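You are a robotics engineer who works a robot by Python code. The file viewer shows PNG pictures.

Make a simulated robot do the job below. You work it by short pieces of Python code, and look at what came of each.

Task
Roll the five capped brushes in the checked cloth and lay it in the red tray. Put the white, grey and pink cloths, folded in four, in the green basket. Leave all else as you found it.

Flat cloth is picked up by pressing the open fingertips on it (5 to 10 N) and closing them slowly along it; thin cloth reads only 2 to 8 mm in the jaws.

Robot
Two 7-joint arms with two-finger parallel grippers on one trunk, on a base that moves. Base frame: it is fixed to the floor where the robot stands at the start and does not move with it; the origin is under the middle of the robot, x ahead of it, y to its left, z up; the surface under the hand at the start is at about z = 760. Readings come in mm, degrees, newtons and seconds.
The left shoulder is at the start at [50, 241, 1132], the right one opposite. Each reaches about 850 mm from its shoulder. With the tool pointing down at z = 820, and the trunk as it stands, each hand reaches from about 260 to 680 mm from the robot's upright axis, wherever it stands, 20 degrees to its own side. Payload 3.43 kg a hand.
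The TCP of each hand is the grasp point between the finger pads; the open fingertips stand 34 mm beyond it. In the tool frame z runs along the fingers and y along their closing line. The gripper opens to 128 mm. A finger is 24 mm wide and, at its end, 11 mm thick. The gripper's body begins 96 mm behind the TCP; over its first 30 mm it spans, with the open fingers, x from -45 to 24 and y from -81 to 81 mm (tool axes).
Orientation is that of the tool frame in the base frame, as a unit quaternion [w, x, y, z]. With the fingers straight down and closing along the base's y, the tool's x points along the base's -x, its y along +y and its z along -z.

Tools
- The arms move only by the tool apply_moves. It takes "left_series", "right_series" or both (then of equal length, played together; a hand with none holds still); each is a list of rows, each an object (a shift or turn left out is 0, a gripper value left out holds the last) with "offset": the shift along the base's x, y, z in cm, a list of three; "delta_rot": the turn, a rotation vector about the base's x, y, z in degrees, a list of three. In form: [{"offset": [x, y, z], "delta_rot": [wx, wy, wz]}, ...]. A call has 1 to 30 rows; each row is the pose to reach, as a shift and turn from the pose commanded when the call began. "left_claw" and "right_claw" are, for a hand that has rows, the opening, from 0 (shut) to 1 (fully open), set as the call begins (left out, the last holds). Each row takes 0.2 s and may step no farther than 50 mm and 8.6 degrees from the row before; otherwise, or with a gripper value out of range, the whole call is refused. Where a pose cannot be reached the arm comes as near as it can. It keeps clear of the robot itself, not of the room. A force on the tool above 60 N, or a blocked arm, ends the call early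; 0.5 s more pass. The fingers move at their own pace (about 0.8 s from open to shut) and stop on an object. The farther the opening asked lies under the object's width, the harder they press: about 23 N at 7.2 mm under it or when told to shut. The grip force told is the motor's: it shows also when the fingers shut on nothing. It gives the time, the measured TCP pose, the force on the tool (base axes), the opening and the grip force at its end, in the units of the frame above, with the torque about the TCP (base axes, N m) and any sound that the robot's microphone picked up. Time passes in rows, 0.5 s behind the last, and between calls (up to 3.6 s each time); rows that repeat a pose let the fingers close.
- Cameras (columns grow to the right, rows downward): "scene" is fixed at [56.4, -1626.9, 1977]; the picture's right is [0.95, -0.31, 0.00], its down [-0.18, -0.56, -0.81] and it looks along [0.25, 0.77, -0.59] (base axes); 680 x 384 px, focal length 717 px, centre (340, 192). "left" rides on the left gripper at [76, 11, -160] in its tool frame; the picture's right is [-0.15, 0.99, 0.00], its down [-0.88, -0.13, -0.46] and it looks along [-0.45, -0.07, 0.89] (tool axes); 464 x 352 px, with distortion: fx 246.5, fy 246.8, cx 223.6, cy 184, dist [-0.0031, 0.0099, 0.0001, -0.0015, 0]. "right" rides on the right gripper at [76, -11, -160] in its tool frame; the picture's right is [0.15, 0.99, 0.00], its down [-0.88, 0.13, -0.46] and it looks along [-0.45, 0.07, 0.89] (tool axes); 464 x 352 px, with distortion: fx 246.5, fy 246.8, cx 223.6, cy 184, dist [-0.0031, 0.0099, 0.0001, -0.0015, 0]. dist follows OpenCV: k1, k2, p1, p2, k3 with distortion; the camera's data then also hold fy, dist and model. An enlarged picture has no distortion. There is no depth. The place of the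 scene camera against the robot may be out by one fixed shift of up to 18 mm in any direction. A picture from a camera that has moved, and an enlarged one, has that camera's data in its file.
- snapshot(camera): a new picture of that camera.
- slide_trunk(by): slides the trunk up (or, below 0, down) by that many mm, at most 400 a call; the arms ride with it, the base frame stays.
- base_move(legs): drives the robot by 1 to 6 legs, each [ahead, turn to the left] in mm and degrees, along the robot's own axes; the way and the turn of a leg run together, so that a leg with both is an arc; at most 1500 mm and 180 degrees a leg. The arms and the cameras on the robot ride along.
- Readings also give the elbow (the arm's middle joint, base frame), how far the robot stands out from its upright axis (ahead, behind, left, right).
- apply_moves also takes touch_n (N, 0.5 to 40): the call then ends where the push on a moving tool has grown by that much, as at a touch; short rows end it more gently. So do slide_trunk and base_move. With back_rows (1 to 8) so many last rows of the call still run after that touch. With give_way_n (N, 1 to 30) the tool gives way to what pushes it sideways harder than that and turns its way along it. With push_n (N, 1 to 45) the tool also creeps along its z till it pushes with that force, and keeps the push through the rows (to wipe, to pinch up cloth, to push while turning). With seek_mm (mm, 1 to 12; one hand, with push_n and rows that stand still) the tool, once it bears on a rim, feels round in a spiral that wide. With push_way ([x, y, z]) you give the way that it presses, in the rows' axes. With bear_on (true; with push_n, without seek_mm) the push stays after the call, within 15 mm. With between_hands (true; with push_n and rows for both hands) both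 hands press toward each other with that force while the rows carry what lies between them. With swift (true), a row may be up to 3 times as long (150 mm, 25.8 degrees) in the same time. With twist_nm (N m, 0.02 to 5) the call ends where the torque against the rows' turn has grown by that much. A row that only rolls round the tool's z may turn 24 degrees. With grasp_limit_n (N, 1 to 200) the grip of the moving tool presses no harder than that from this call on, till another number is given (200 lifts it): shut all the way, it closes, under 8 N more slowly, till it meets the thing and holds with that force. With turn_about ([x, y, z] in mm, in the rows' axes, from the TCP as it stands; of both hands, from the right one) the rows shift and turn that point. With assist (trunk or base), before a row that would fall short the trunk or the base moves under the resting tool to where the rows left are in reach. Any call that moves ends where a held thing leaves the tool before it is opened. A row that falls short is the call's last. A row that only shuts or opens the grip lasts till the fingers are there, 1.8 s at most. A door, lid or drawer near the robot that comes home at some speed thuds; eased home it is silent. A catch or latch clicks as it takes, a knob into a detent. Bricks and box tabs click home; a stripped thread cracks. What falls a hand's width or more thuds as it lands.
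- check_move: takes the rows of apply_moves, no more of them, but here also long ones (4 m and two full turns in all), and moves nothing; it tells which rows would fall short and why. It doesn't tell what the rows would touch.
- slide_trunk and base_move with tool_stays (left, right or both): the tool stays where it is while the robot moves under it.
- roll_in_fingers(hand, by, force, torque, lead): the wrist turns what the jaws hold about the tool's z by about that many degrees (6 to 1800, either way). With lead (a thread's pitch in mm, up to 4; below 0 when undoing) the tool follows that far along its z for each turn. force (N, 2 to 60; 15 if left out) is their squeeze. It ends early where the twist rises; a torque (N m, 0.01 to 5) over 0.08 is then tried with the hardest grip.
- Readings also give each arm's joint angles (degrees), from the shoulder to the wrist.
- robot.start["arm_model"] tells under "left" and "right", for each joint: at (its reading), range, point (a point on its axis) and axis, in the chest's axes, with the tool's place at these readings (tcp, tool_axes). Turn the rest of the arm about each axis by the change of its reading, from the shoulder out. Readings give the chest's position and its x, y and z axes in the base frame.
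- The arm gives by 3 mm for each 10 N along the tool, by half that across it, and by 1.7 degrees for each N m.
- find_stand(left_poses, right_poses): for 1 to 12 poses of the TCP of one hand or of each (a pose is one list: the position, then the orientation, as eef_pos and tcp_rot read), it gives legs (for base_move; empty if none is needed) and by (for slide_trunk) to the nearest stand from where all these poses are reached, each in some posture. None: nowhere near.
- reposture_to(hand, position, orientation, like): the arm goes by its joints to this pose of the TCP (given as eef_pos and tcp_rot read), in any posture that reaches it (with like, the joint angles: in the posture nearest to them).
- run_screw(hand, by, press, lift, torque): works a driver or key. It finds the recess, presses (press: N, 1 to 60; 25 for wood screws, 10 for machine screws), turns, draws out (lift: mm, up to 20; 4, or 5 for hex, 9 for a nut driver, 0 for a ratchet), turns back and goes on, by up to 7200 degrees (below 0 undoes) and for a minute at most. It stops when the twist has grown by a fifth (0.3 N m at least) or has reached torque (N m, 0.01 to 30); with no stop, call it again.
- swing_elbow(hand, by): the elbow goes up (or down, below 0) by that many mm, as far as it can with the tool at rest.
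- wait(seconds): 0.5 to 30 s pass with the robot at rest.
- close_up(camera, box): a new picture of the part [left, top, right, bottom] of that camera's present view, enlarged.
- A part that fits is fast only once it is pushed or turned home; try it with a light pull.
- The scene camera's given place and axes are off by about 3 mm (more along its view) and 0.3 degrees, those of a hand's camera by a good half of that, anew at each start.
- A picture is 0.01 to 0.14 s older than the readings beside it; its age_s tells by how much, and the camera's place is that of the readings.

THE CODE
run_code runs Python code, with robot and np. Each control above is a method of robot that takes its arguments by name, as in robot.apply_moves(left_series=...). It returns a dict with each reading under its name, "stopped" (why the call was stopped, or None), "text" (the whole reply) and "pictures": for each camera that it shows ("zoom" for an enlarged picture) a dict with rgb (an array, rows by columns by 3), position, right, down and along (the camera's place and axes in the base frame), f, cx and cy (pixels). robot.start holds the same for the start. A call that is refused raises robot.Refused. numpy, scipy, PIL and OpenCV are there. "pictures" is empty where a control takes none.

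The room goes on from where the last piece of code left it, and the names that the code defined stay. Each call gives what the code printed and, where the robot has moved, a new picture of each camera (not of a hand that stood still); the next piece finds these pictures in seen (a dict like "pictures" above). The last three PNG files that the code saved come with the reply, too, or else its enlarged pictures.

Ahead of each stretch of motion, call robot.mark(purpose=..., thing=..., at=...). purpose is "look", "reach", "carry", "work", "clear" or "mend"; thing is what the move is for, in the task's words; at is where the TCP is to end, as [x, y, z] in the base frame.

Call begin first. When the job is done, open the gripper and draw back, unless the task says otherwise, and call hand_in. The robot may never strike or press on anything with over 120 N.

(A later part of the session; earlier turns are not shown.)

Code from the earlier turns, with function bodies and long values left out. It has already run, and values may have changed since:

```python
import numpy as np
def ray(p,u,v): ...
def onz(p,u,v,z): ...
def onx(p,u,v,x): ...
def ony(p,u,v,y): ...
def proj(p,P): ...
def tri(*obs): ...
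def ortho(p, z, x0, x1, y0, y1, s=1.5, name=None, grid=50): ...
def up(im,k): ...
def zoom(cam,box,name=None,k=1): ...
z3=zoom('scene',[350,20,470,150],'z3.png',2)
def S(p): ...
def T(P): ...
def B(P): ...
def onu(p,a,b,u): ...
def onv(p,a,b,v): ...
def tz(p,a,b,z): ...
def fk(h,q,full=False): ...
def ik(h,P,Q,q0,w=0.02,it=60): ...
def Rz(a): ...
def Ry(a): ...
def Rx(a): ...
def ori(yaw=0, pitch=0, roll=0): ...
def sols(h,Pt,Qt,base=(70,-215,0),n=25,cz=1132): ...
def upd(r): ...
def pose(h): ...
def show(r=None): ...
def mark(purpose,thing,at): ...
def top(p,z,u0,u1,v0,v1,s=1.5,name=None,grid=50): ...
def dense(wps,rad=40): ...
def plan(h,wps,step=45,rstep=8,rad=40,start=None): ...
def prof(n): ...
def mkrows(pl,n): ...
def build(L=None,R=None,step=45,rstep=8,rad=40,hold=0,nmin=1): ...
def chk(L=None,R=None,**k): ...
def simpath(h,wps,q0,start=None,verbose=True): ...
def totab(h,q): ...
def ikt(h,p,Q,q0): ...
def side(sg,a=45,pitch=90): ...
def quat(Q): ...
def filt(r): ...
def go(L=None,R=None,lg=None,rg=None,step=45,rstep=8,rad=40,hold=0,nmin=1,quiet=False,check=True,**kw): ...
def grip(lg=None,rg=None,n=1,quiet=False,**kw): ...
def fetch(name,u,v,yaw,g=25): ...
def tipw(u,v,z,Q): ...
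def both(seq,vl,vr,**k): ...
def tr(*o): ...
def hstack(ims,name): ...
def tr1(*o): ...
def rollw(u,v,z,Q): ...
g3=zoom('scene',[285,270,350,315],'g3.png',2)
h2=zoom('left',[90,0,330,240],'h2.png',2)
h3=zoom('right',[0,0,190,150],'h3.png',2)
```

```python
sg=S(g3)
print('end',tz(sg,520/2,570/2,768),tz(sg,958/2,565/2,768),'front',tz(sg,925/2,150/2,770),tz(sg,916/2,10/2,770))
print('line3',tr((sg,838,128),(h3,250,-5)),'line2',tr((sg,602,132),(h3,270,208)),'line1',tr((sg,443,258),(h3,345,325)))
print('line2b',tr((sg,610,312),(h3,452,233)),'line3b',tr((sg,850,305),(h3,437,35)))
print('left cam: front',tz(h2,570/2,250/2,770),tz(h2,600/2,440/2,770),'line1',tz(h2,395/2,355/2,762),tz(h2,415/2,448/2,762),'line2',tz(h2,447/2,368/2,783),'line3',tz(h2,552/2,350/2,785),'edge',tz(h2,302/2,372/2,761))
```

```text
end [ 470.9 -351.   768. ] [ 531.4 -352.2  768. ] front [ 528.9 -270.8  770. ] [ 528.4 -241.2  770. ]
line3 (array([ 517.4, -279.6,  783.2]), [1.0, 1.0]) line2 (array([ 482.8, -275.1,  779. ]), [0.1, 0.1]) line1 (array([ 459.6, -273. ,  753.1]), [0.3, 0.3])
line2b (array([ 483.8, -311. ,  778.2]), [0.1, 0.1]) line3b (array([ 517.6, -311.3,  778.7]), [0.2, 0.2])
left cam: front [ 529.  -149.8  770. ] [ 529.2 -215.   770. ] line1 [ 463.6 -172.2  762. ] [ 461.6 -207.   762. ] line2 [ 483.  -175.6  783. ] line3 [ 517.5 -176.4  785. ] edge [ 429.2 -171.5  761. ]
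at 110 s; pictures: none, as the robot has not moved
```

```python
mark('mend','checked cloth roll',(500,-211,795.8))
go(L=[((500,-211,830),ori(270))],lg=78,grasp_limit_n=200,step=12,quiet=True)
go(L=[((500,-211,795.8),ori(270))],step=20)
grip(lg=0,n=4)
g3=zoom('scene',[285,235,360,315],'g3.png',2)
h2=zoom('left',[100,0,364,230],'h2.png',2)
```

```text
t 111.7 stopped: None
left [ 499.8 -211.5  795.8] z [0.0, 0.01, -1.0] x [-0.0, 1.0, 0.01] gap 77.9 grip 0.0 F [-1.4  0.6  0.3] q [109, 0, -131, 96, -70, 50, 173]
right [ 419.7 -450.7  889.8] z [0.01, 0.0, -1.0] x [1.0, 0.0, 0.01] gap 39.5 grip 0.0 F [-0.7  0.9  1.6] q [97, 64, -99, 133, -90, 86, 67]
t 113.1 stopped: None
left [ 499.9 -212.   797.7] z [0.0, 0.01, -1.0] x [-0.0, 1.0, 0.01] gap 41.4 grip 23.2 F [-0.4 -0.1  4.5] q [109, 0, -131, 95, -69, 50, 172]
right [ 419.3 -450.6  889.8] z [0.01, 0.0, -1.0] x [1.0, 0.0, 0.01] gap 39.5 grip 0.1 F [-0.7  0.9  1.7] q [97, 64, -99, 133, -90, 86, 67]
at 114 s; pictures: scene, left, g3.png, h2.png
```

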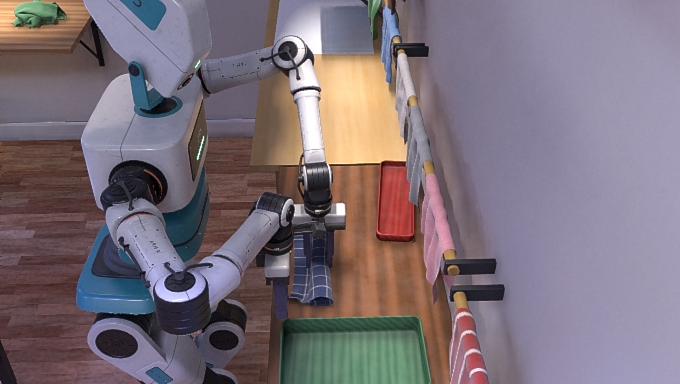

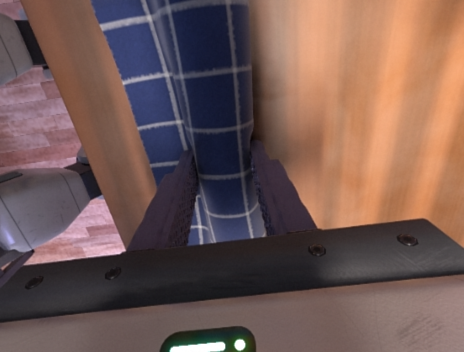

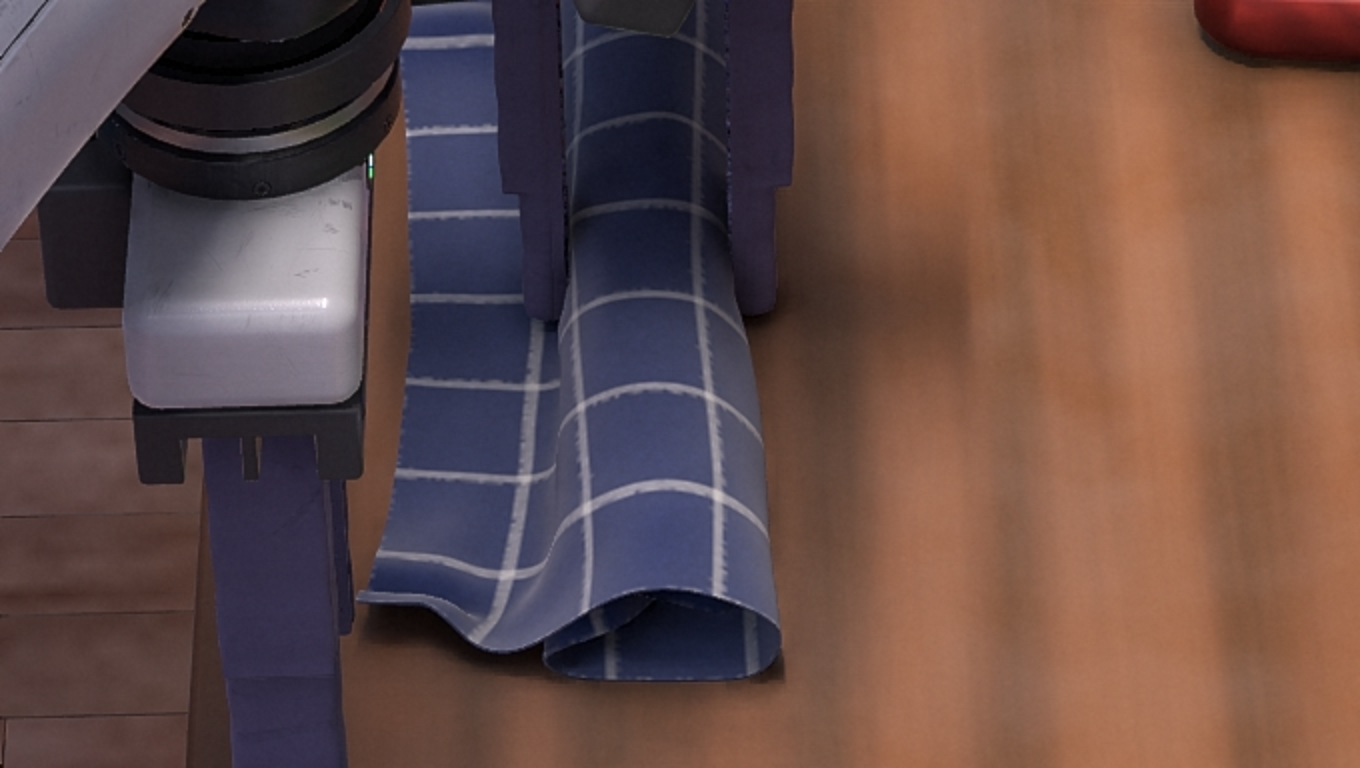

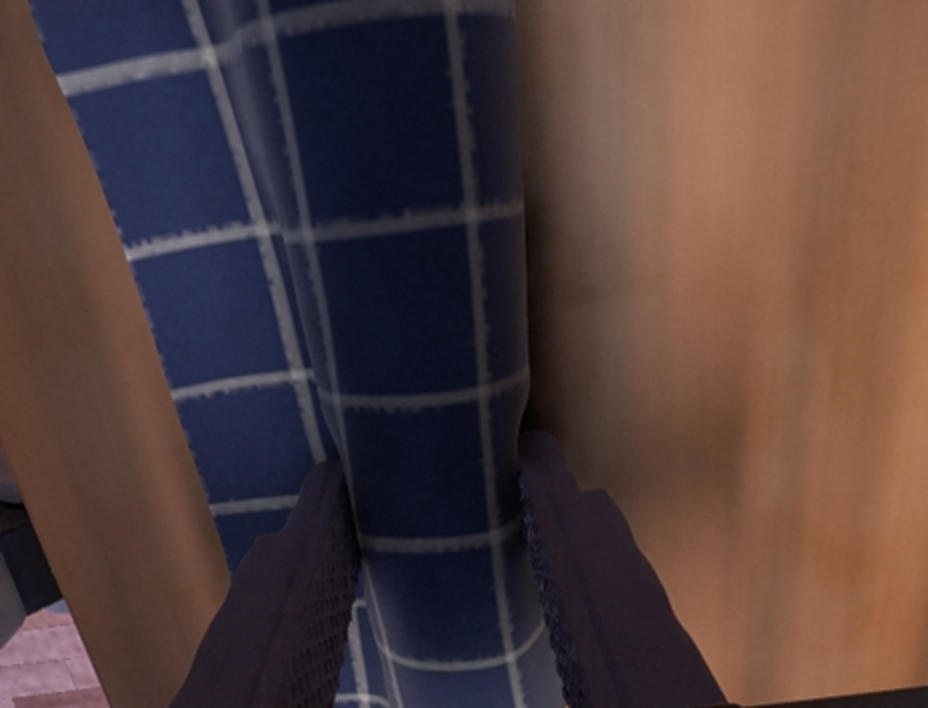

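```python
grip(lg=0,n=5,push_n=13)
g3=zoom('scene',[285,235,360,315],'g3.png',2)
```

```text
t 118.7 stopped: None
left [ 499.7 -212.   796.6] z [-0.0, 0.0, -1.0] x [-0.01, 1.0, 0.0] gap 41.4 grip 23.4 F [-3.3 -1.1 12.4] q [109, 0, -131, 95, -69, 50, 172]
right [ 418.9 -450.7  890.1] z [0.01, 0.0, -1.0] x [1.0, 0.0, 0.01] gap 39.5 grip 0.0 F [-0.7  1.1  1.8] q [97, 64, -99, 133, -90, 86, 67]
at 119 s; pictures: scene, g3.png
```

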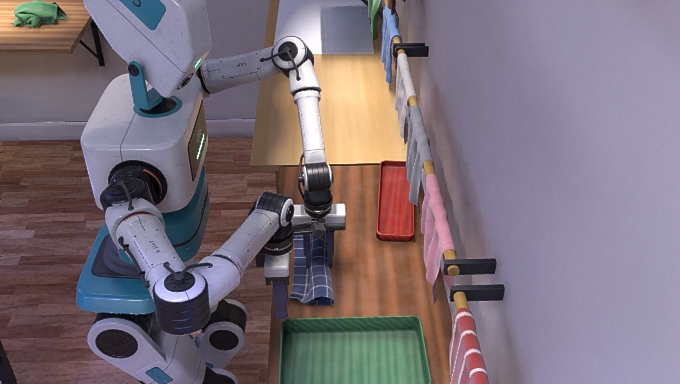

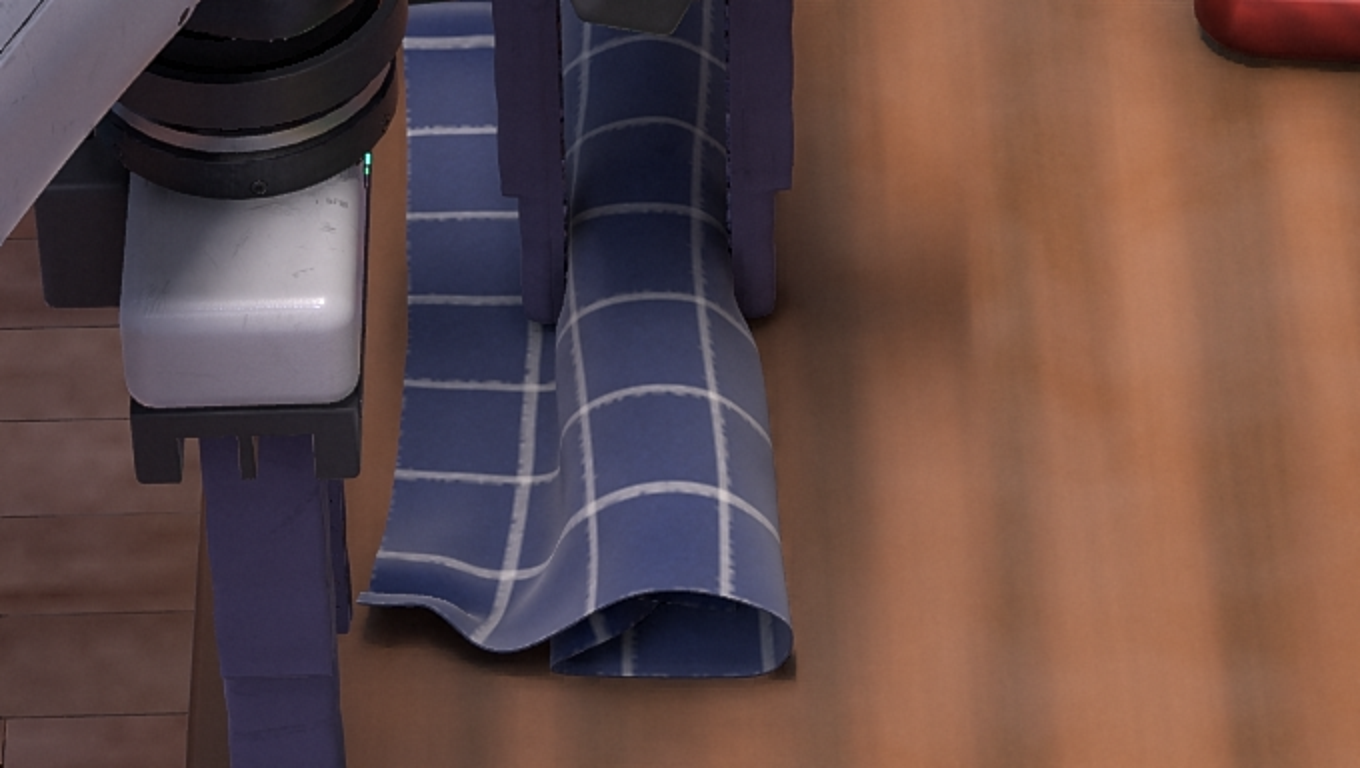

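```python
mark('carry','checked cloth roll',(500,-211,810))
go(L=[((500,-211.5,809),ori(270))],step=5)
g3=zoom('scene',[285,235,360,315],'g3.png',2)
h2=zoom('left',[100,0,364,230],'h2.png',2)
```

```text
t 120.1 stopped: None
left [ 500.  -210.9  803.6] z [0.01, 0.0, -1.0] x [0.0, 1.0, 0.0] gap 41.4 grip 23.3 F [-1.2  0.4 -1.6] q [110, 0, -131, 96, -70, 50, 172]
right [ 419.7 -450.8  890.1] z [0.01, 0.0, -1.0] x [1.0, 0.0, 0.01] gap 39.5 grip 0.2 F [-1.2  0.4  2. ] q [97, 64, -99, 133, -90, 86, 67]
at 121 s; pictures: scene, left, g3.png, h2.png
```

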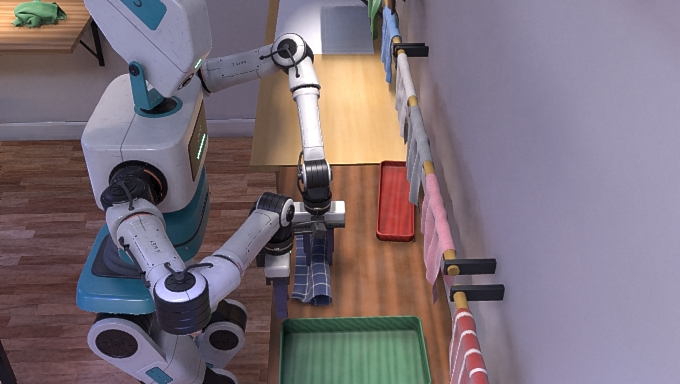

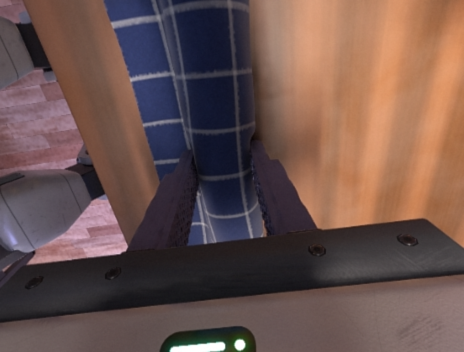

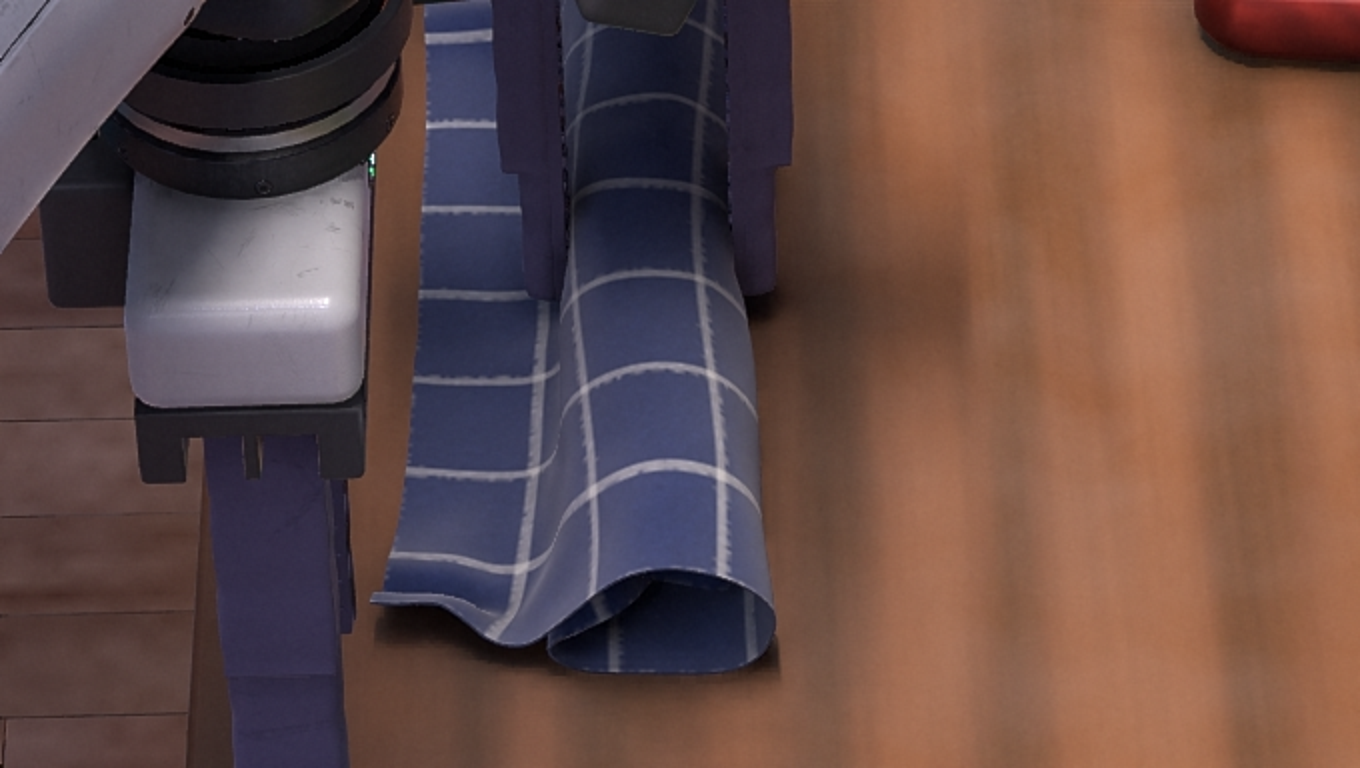

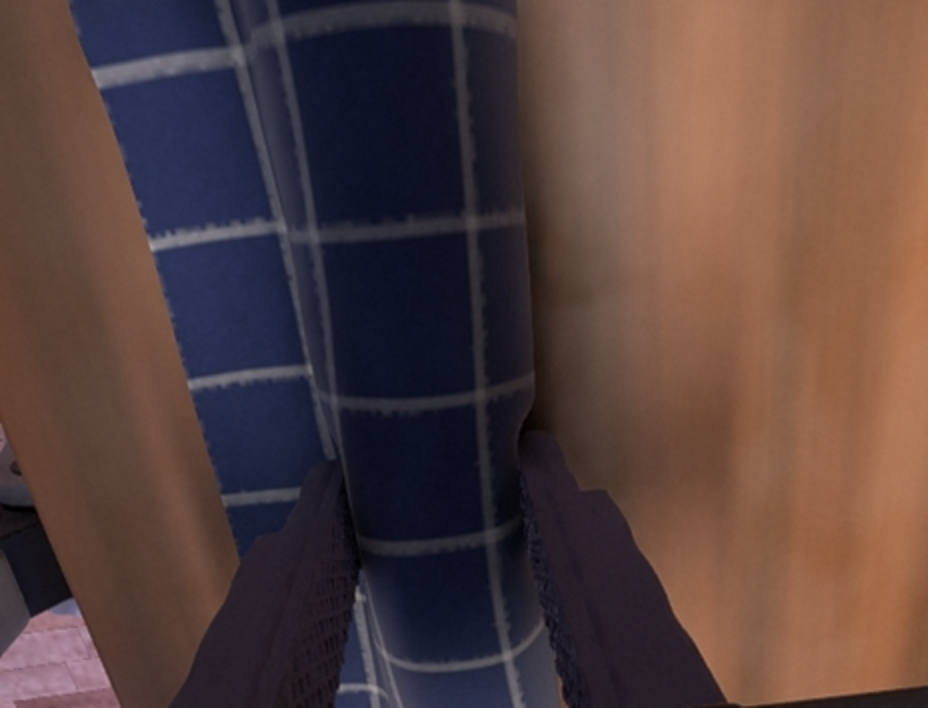

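```python
mark('carry','checked cloth roll',(548,55,848))
go(L=[((500,-211,846),ori(270)),((515,-80,850),ori(180)),((548,55,848),ori(105))],rad=25,step=25,rstep=7.5)
g2=zoom('scene',[275,140,425,250],'g2.png',2)
```

```text
t 126.4 stopped: None
left [548.2  55.1 848. ] z [0.0, 0.01, -1.0] x [0.26, -0.97, -0.01] gap 41.4 grip 23.1 F [-1.3  0.3 -0.8] q [109, 51, -124, 106, -84, 69, -23]
right [ 419.7 -450.7  889.8] z [0.01, 0.0, -1.0] x [1.0, 0.0, 0.01] gap 39.5 grip 0.1 F [-1.7  0.6  1.8] q [97, 64, -99, 133, -90, 86, 67]
at 127 s; pictures: scene, left, g2.png
```

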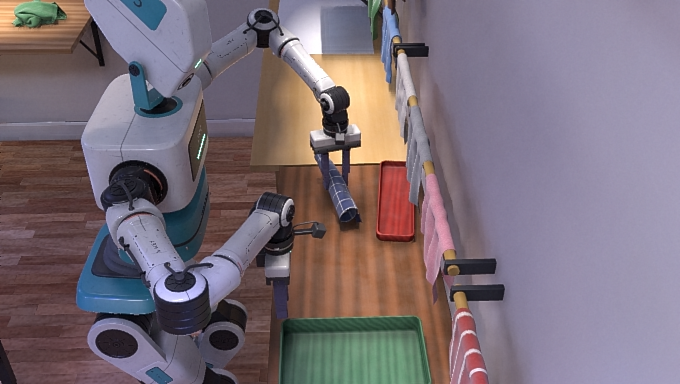

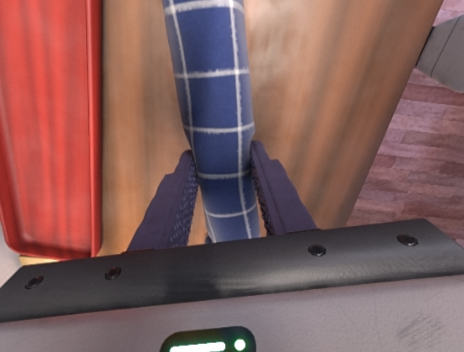

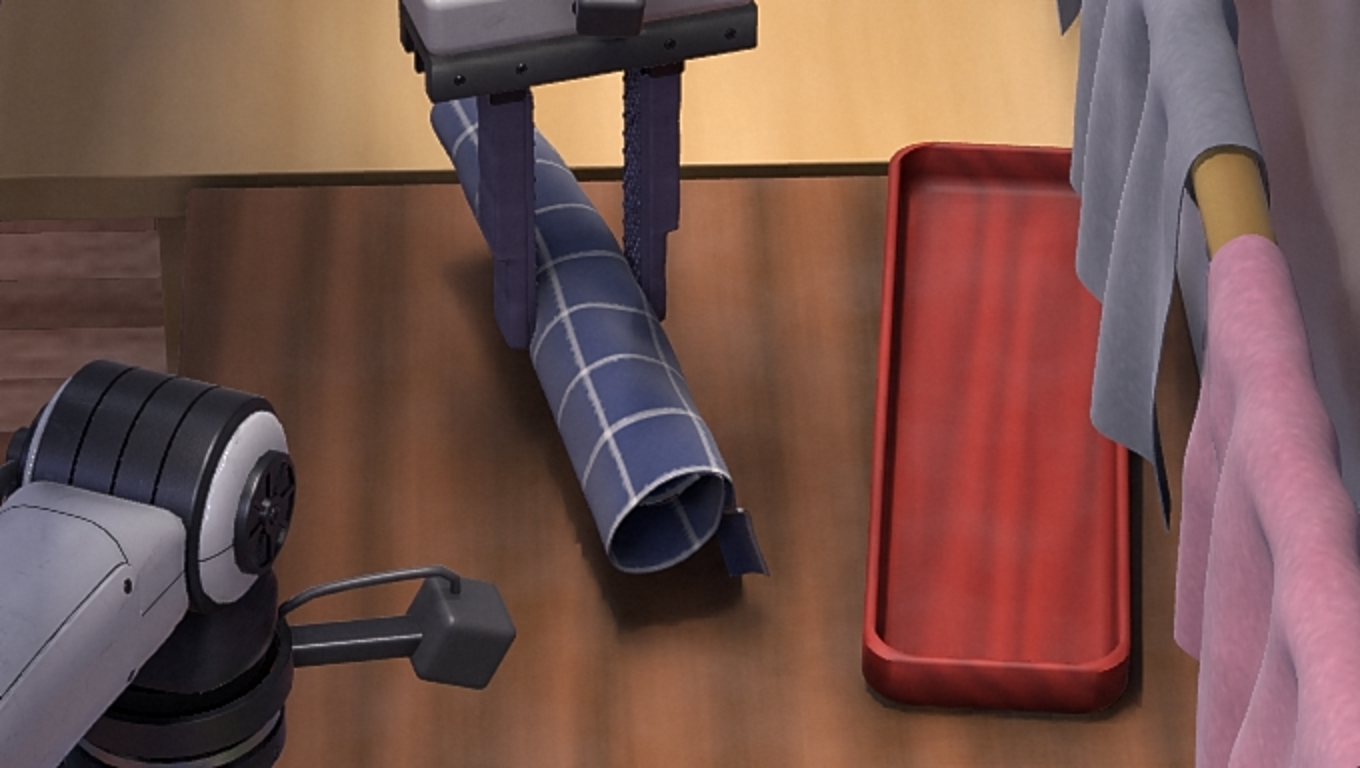

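```python
TC=np.array([714,49.5]); ex=np.array([np.cos(np.radians(-6.2)),np.sin(np.radians(-6.2))])
def trw(d,z,p):
    c=TC+ex*d; return tipw(c[0],c[1],z,Rz(-6.2)@ori(90,p))
mark('carry','checked cloth roll',tuple(trw(7,778,22)[0]))
go(L=[trw(-110,806,12),trw(-55,803,22),trw(-14,799,22),trw(7,778,22)],step=20,rstep=6,rad=12)
g2=zoom('scene',[360,170,435,250],'g2.png',2)
h2=zoom('left',[100,0,364,230],'h2.png',2)
```

```text
t 129.4 stopped: None
left [707.8  49.4 809. ] z [0.37, -0.04, -0.93] x [-0.11, -0.99, 0.0] gap 41.4 grip 22.3 F [-0.6 -0.5 -1.4] q [98, 41, -123, 84, -97, 46, -46]
right [ 419.7 -450.7  889.8] z [0.01, 0.0, -1.0] x [1.0, 0.0, 0.01] gap 39.5 grip 0.1 F [-1.8  0.6  1.3] q [97, 64, -99, 133, -90, 86, 67]
at 130 s; pictures: scene, left, g2.png, h2.png
```

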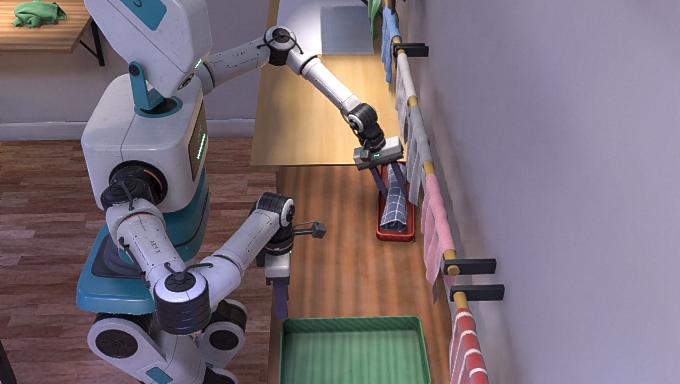

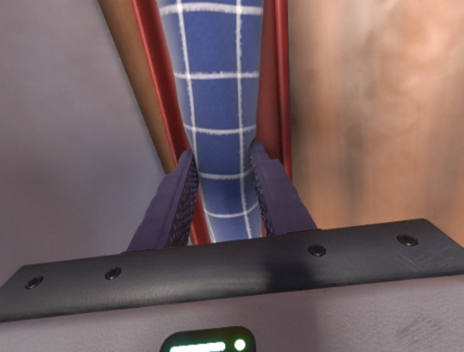

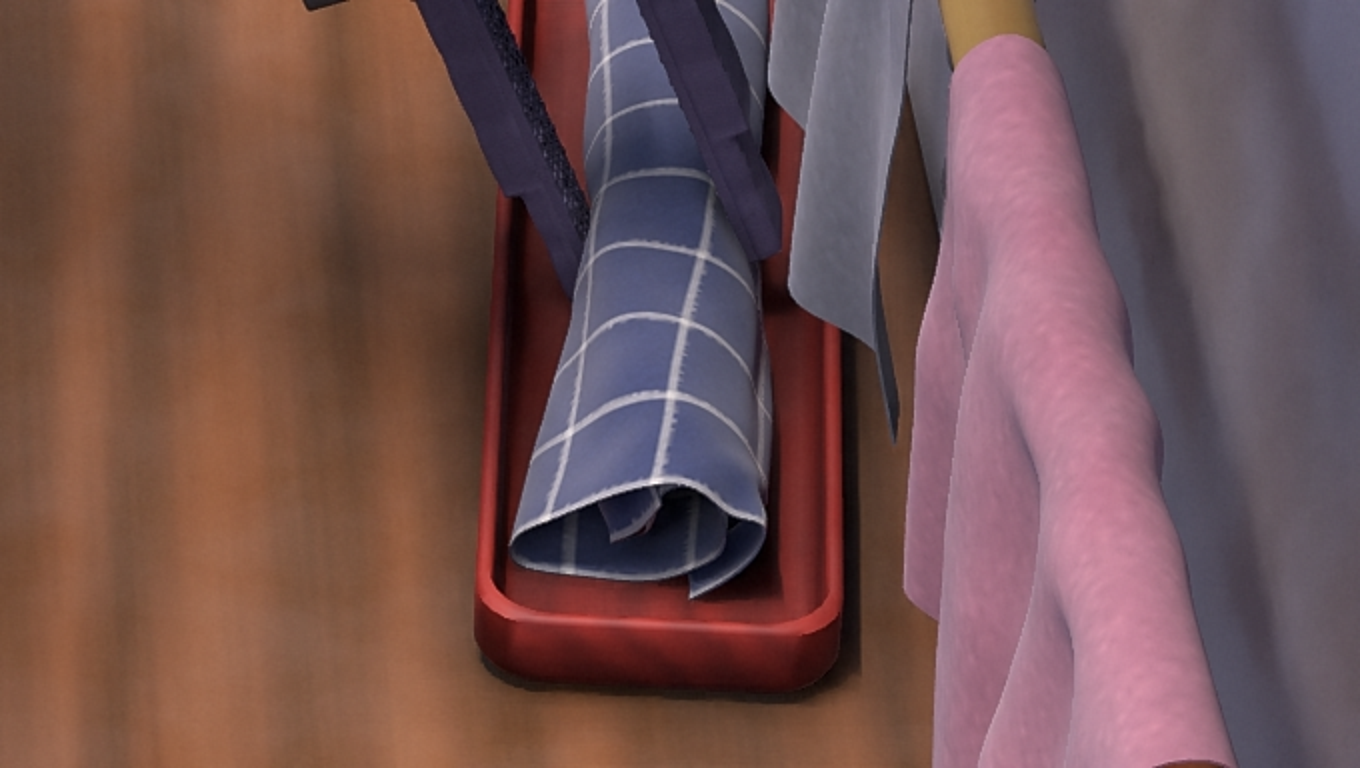

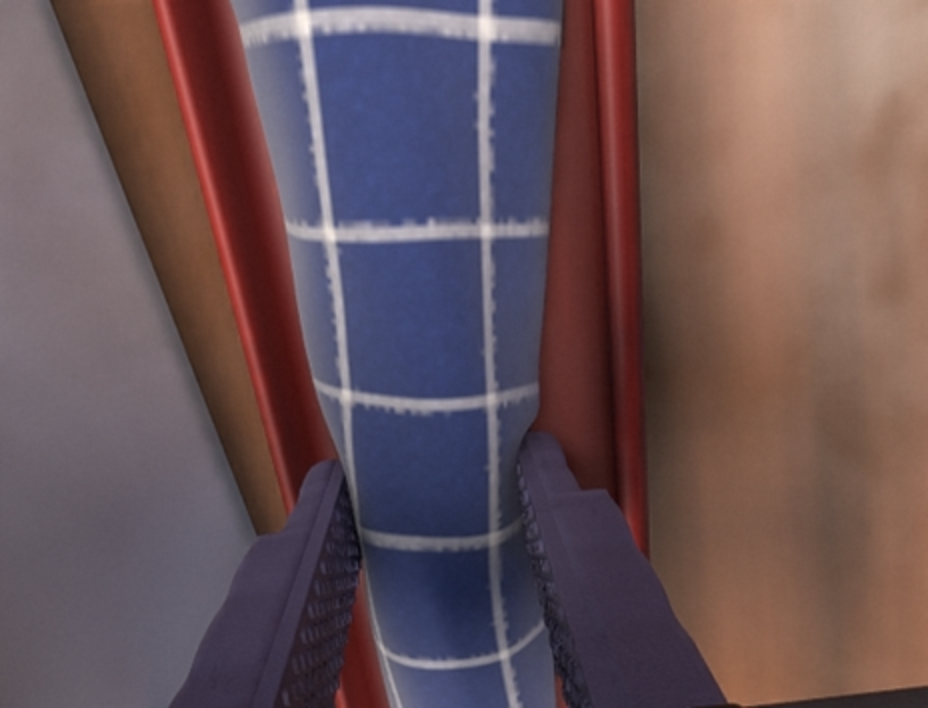

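```python
mark('clear','checked cloth roll',(640,58,900))
grip(lg=56,n=2,quiet=True)
go(L=[trw(-15,832,22),trw(-70,870,25)],step=25,rad=20)
g2=zoom('scene',[360,150,440,250],'g2.png',2)
h2=zoom('left',[0,0,364,240],'h2.png',2)
```

```text
t 132.9 stopped: None
left [629.5  60.3 899.9] z [0.42, -0.05, -0.91] x [-0.1, -0.99, 0.0] gap 56.2 grip 0.0 F [ 0.4 -1.  -0.4] q [114, 56, -124, 110, -102, 57, -37]
right [ 419.6 -450.7  889.9] z [0.01, 0.0, -1.0] x [1.0, 0.0, 0.01] gap 39.5 grip 0.0 F [-1.4  0.6  1.5] q [97, 64, -99, 133, -90, 86, 67]
at 133 s; pictures: scene, left, g2.png, h2.png
```

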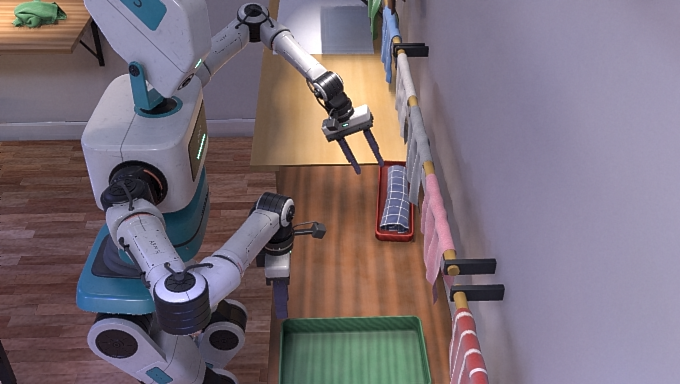

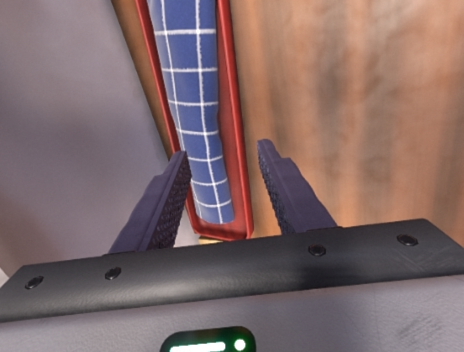

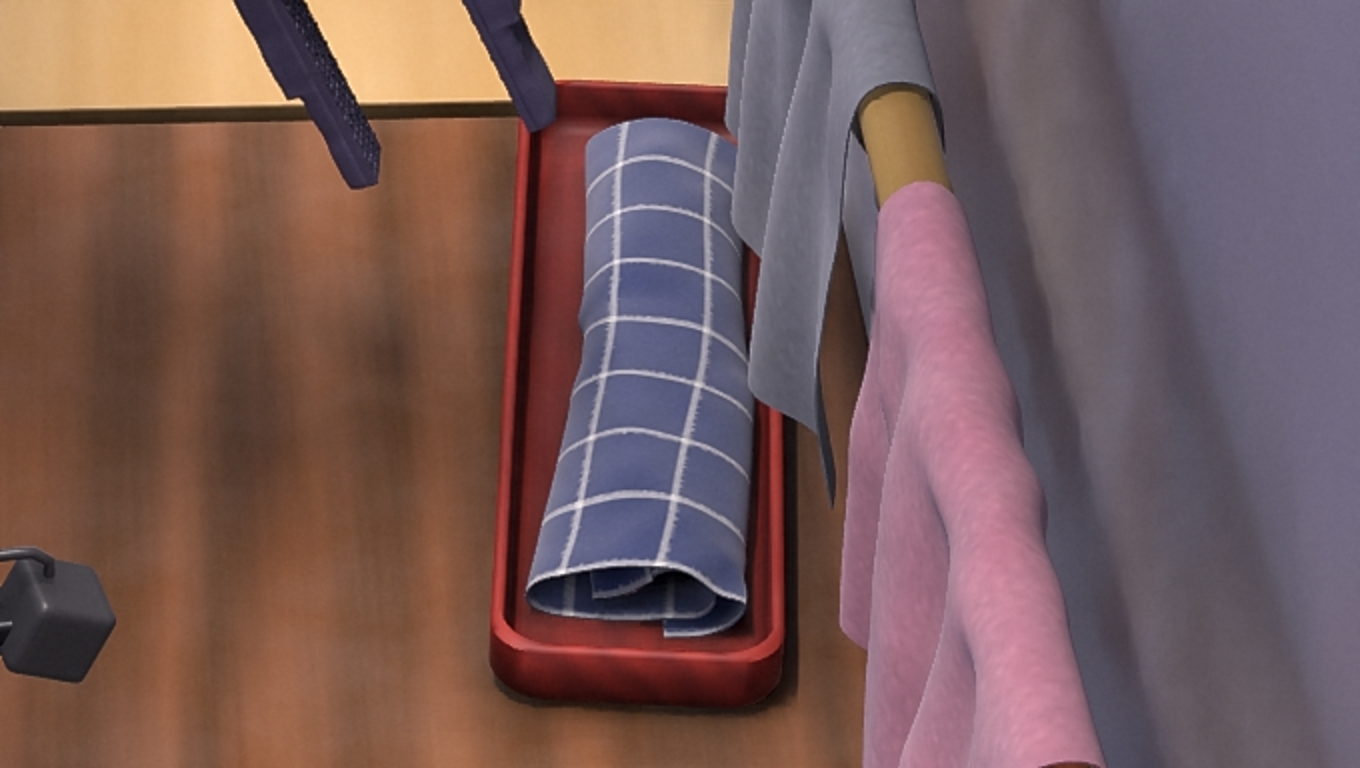

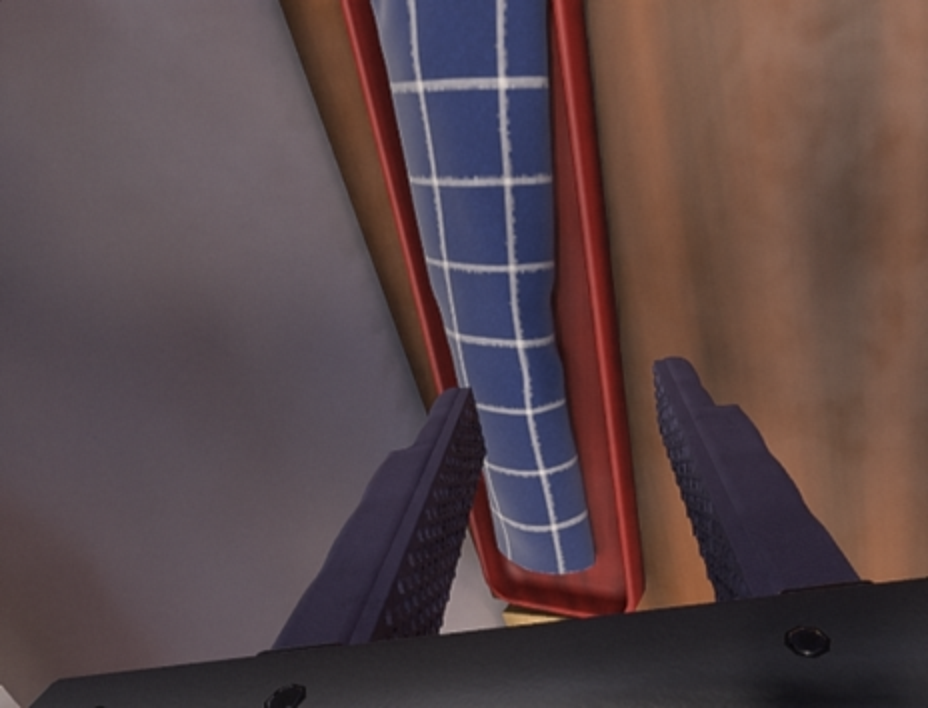

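```python
print([tz(S(g2),x/2,y/2,783) for x,y in((493,620),(518,130),(784,620),(635,653))])
mark('mend','red tray',tuple(tipw(673,-85,772,ori(90,22))[0]))
go(L=[tipw(615,-80,800,ori(90,22)),tipw(628,-85,772,ori(90,22))],lg=0,rad=25,quiet=True)
go(L=[tipw(673,-87,772,ori(90,22))],step=10)
g2=zoom('scene',[360,150,440,250],'g2.png',2)
```

```text
[array([ 648.4, -105.1,  783. ]), array([680.4, 192.5, 783. ]), array([ 748. , -108.6,  783. ]), array([ 695.3, -124.4,  783. ])]
t 136.0 stopped: None
left [660.6 -86.4 804.4] z [0.38, 0.0, -0.93] x [-0.0, -1.0, -0.0] gap 0.0 grip 18.5 F [-0.7  0.1 -0.6] q [98, 25, -121, 92, -108, 55, -12]
right [ 419.6 -450.7  889.9] z [0.01, 0.0, -1.0] x [1.0, 0.0, 0.01] gap 39.5 grip 0.0 F [-1.4 -0.6  1.3] q [97, 64, -99, 133, -90, 86, 67]
at 136 s; pictures: scene, left, g2.png
```

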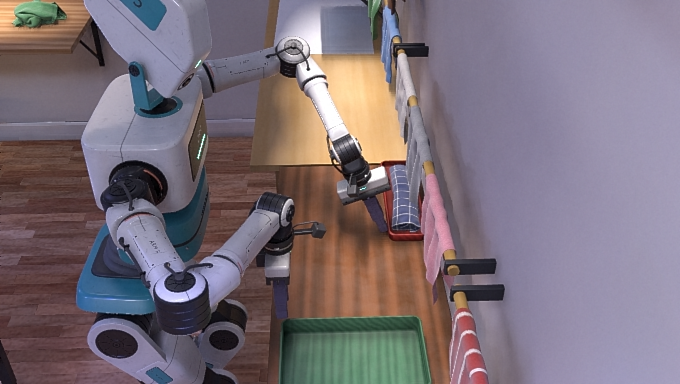

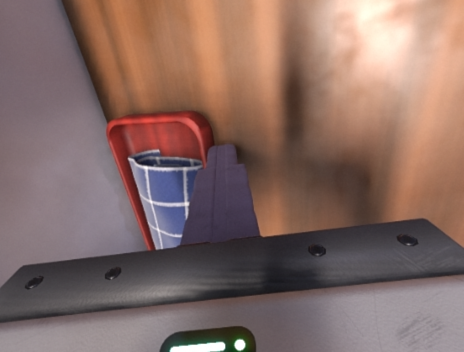

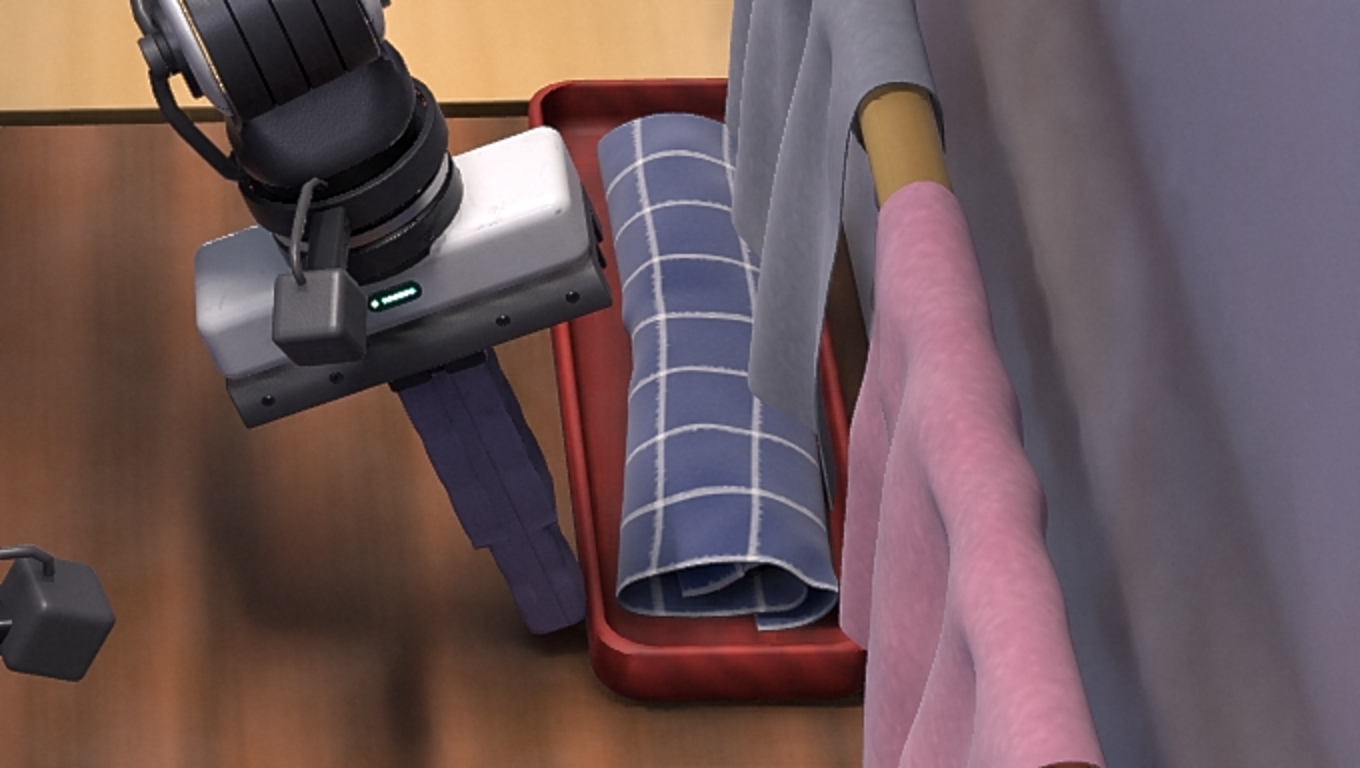

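```python
Lw=[((600,-60,850),ori(110,25)),((560,130,960),side(1,30,55)),((615,235,1035),side(1,45,90))]
Rw=[((470,-400,930),side(-1,15,20)),((560,-260,1010),side(-1,35,65)),((615,-150,1035),side(-1,45,90))]
mark('reach','white cloth',(615,235,1035))
go(L=Lw,R=Rw,lg=40,rg=40,rad=80)
h2=zoom('left',[40,0,420,240],'h2.png',3)
h3=zoom('right',[30,0,410,240],'h3.png',3)
```

```text
t 140.2 stopped: None
left [ 614.6  234.3 1035.3] z [0.71, -0.71, 0.0] x [-0.0, 0.0, 1.0] gap 39.9 grip 0.0 F [ 1.9 -1.6  0.7] q [133, 94, -148, 84, 10, 53, -109]
right [ 614.4 -150.3 1035.7] z [0.71, 0.71, -0.0] x [0.0, -0.0, 1.0] gap 39.5 grip 0.1 F [-1.4  4.1 -0.1] q [32, 19, -45, 118, -164, 36, 22]
at 140 s; pictures: scene, right, left, h2.png, h3.png
```

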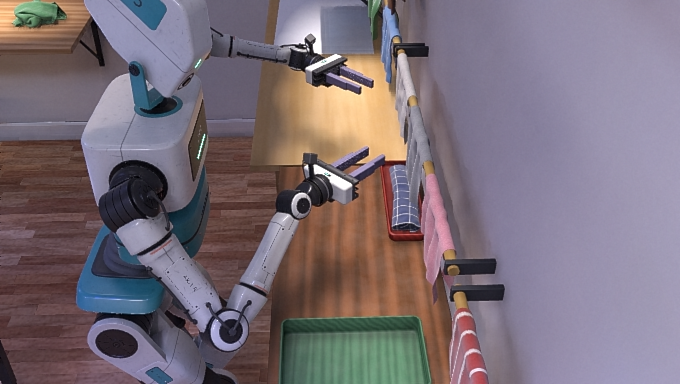

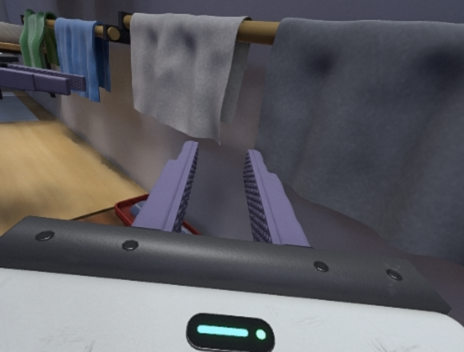

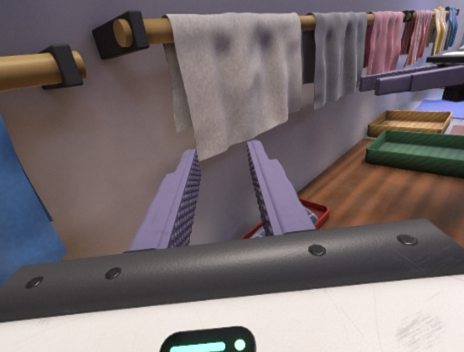

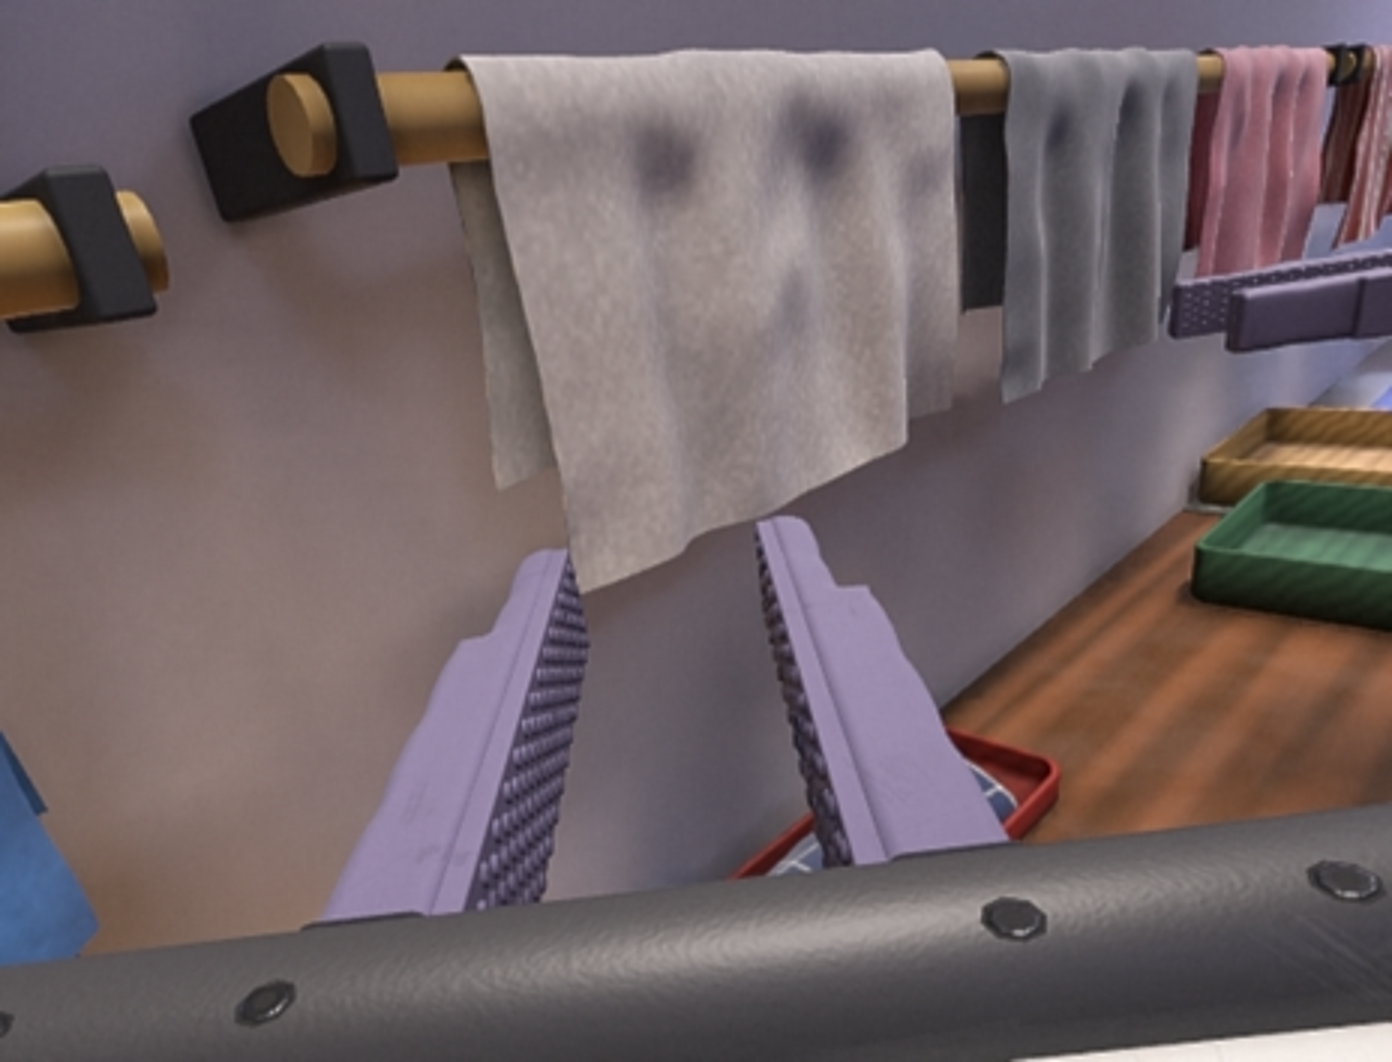

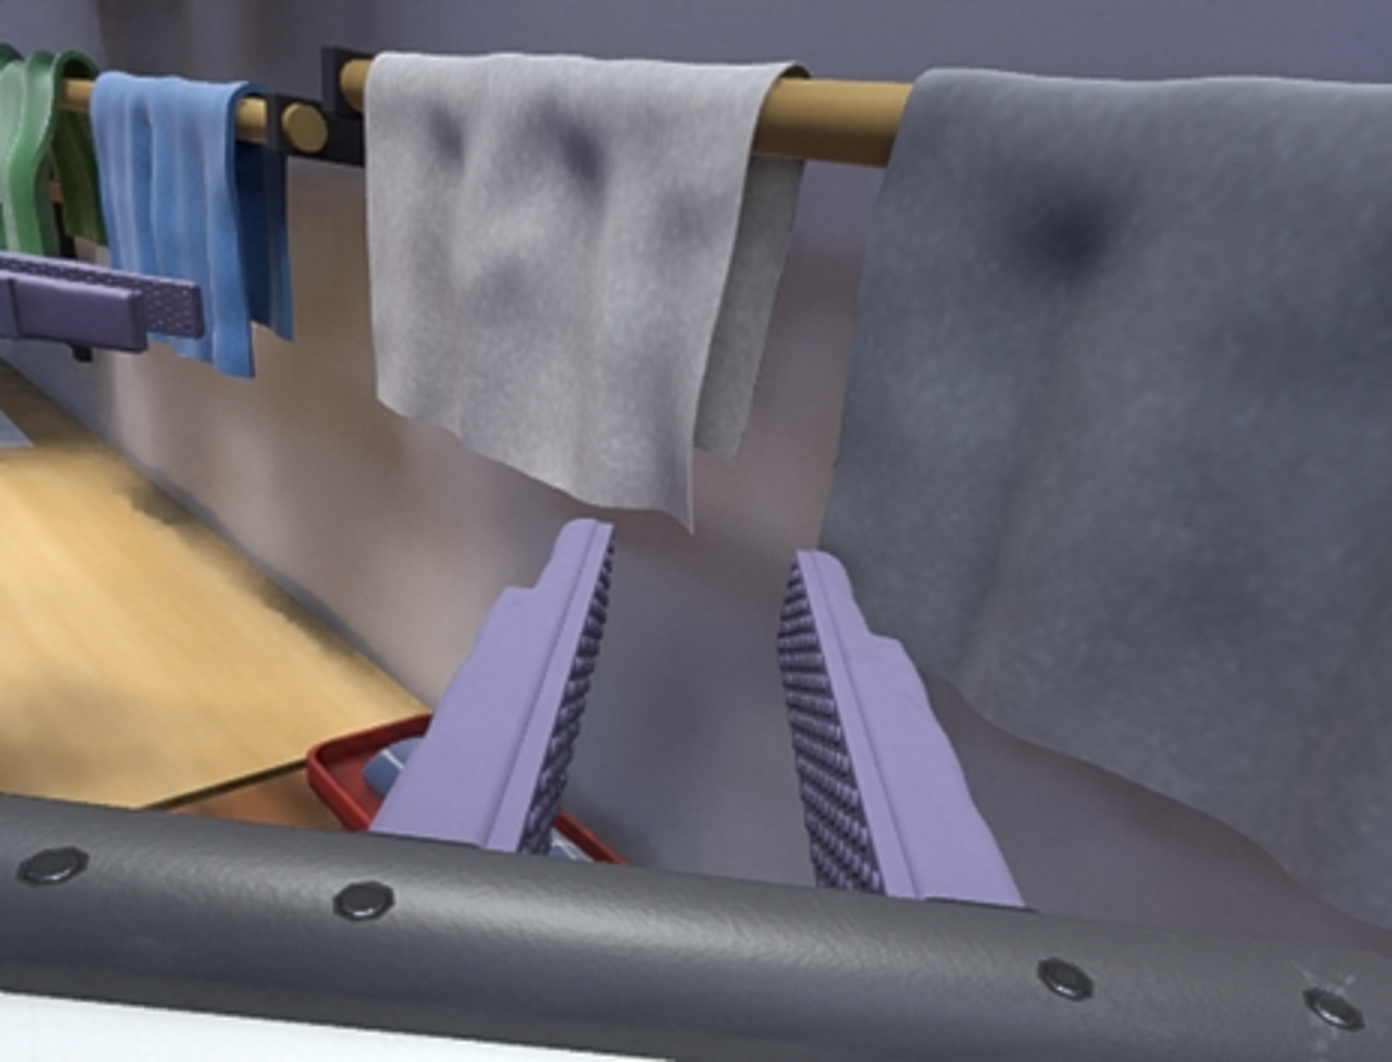

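```python
def trk(k,*o):
    X,e=tri(*[(p,u/k,v/k) for p,u,v in o]); return T(X),e
print('front left',trk(3,(h2,583,595),(h3,378,399)))
print('front right',trk(3,(h2,950,408),(h3,693,533)),trk(3,(h2,950,408),(h3,693,533),(S(z3),650*1.5,737*1.5)))
print('back left',onv(h2,497/3,489/3,160),onu(h2,497/3,489/3,738),'back right',onv(h3,736/3,459/3,-62),onu(h3,736/3,459/3,738))
print('top left',onu(h2,462/3,57/3,725),onu(h3,378/3,55/3,725),'top right',onu(h3,795/3,62/3,727),onu(h2,935/3,50/3,725))
print('grey FL',onu(h2,1003/3,403/3,708),trk(3,(h2,1003,403),(h3,812,600)))
print('edge mid R',onu(h3,700/3,380/3,712),onu(h3,725/3,250/3,714),'edge mid L',onu(h2,550/3,430/3,712),onu(h2,515/3,260/3,714))
```

```text
front left (array([ 716.4,  180. , 1008.2]), [0.1, 0.1])
front right (array([ 716.2,  -45.7, 1014.2]), [0.0, 0.0]) (array([ 717.8,  -46.8, 1013.3]), [1.0, 2.0, 2.3])
back left [ 784.2  160.  1031. ] [ 738.   188.7 1043.6] back right [ 713.8  -62.  1045. ] [ 738.   -40.9 1037.5]
top left [ 725.   177.  1154.9] [ 725.   190.9 1153.7] top right [ 727.   -48.6 1155. ] [ 725.   -51.7 1154.9]
grey FL [ 708.   -80.4 1008.7] (array([ 718.3,  -98.6, 1006.6]), [2.6, 2.6])
edge mid R [ 712.   -43.  1065.6] [ 714.   -44.  1104.3] edge mid L [ 712.   182.8 1061.6] [ 714.   181.4 1106.7]
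at 140 s; pictures: none, as the robot has not moved
```

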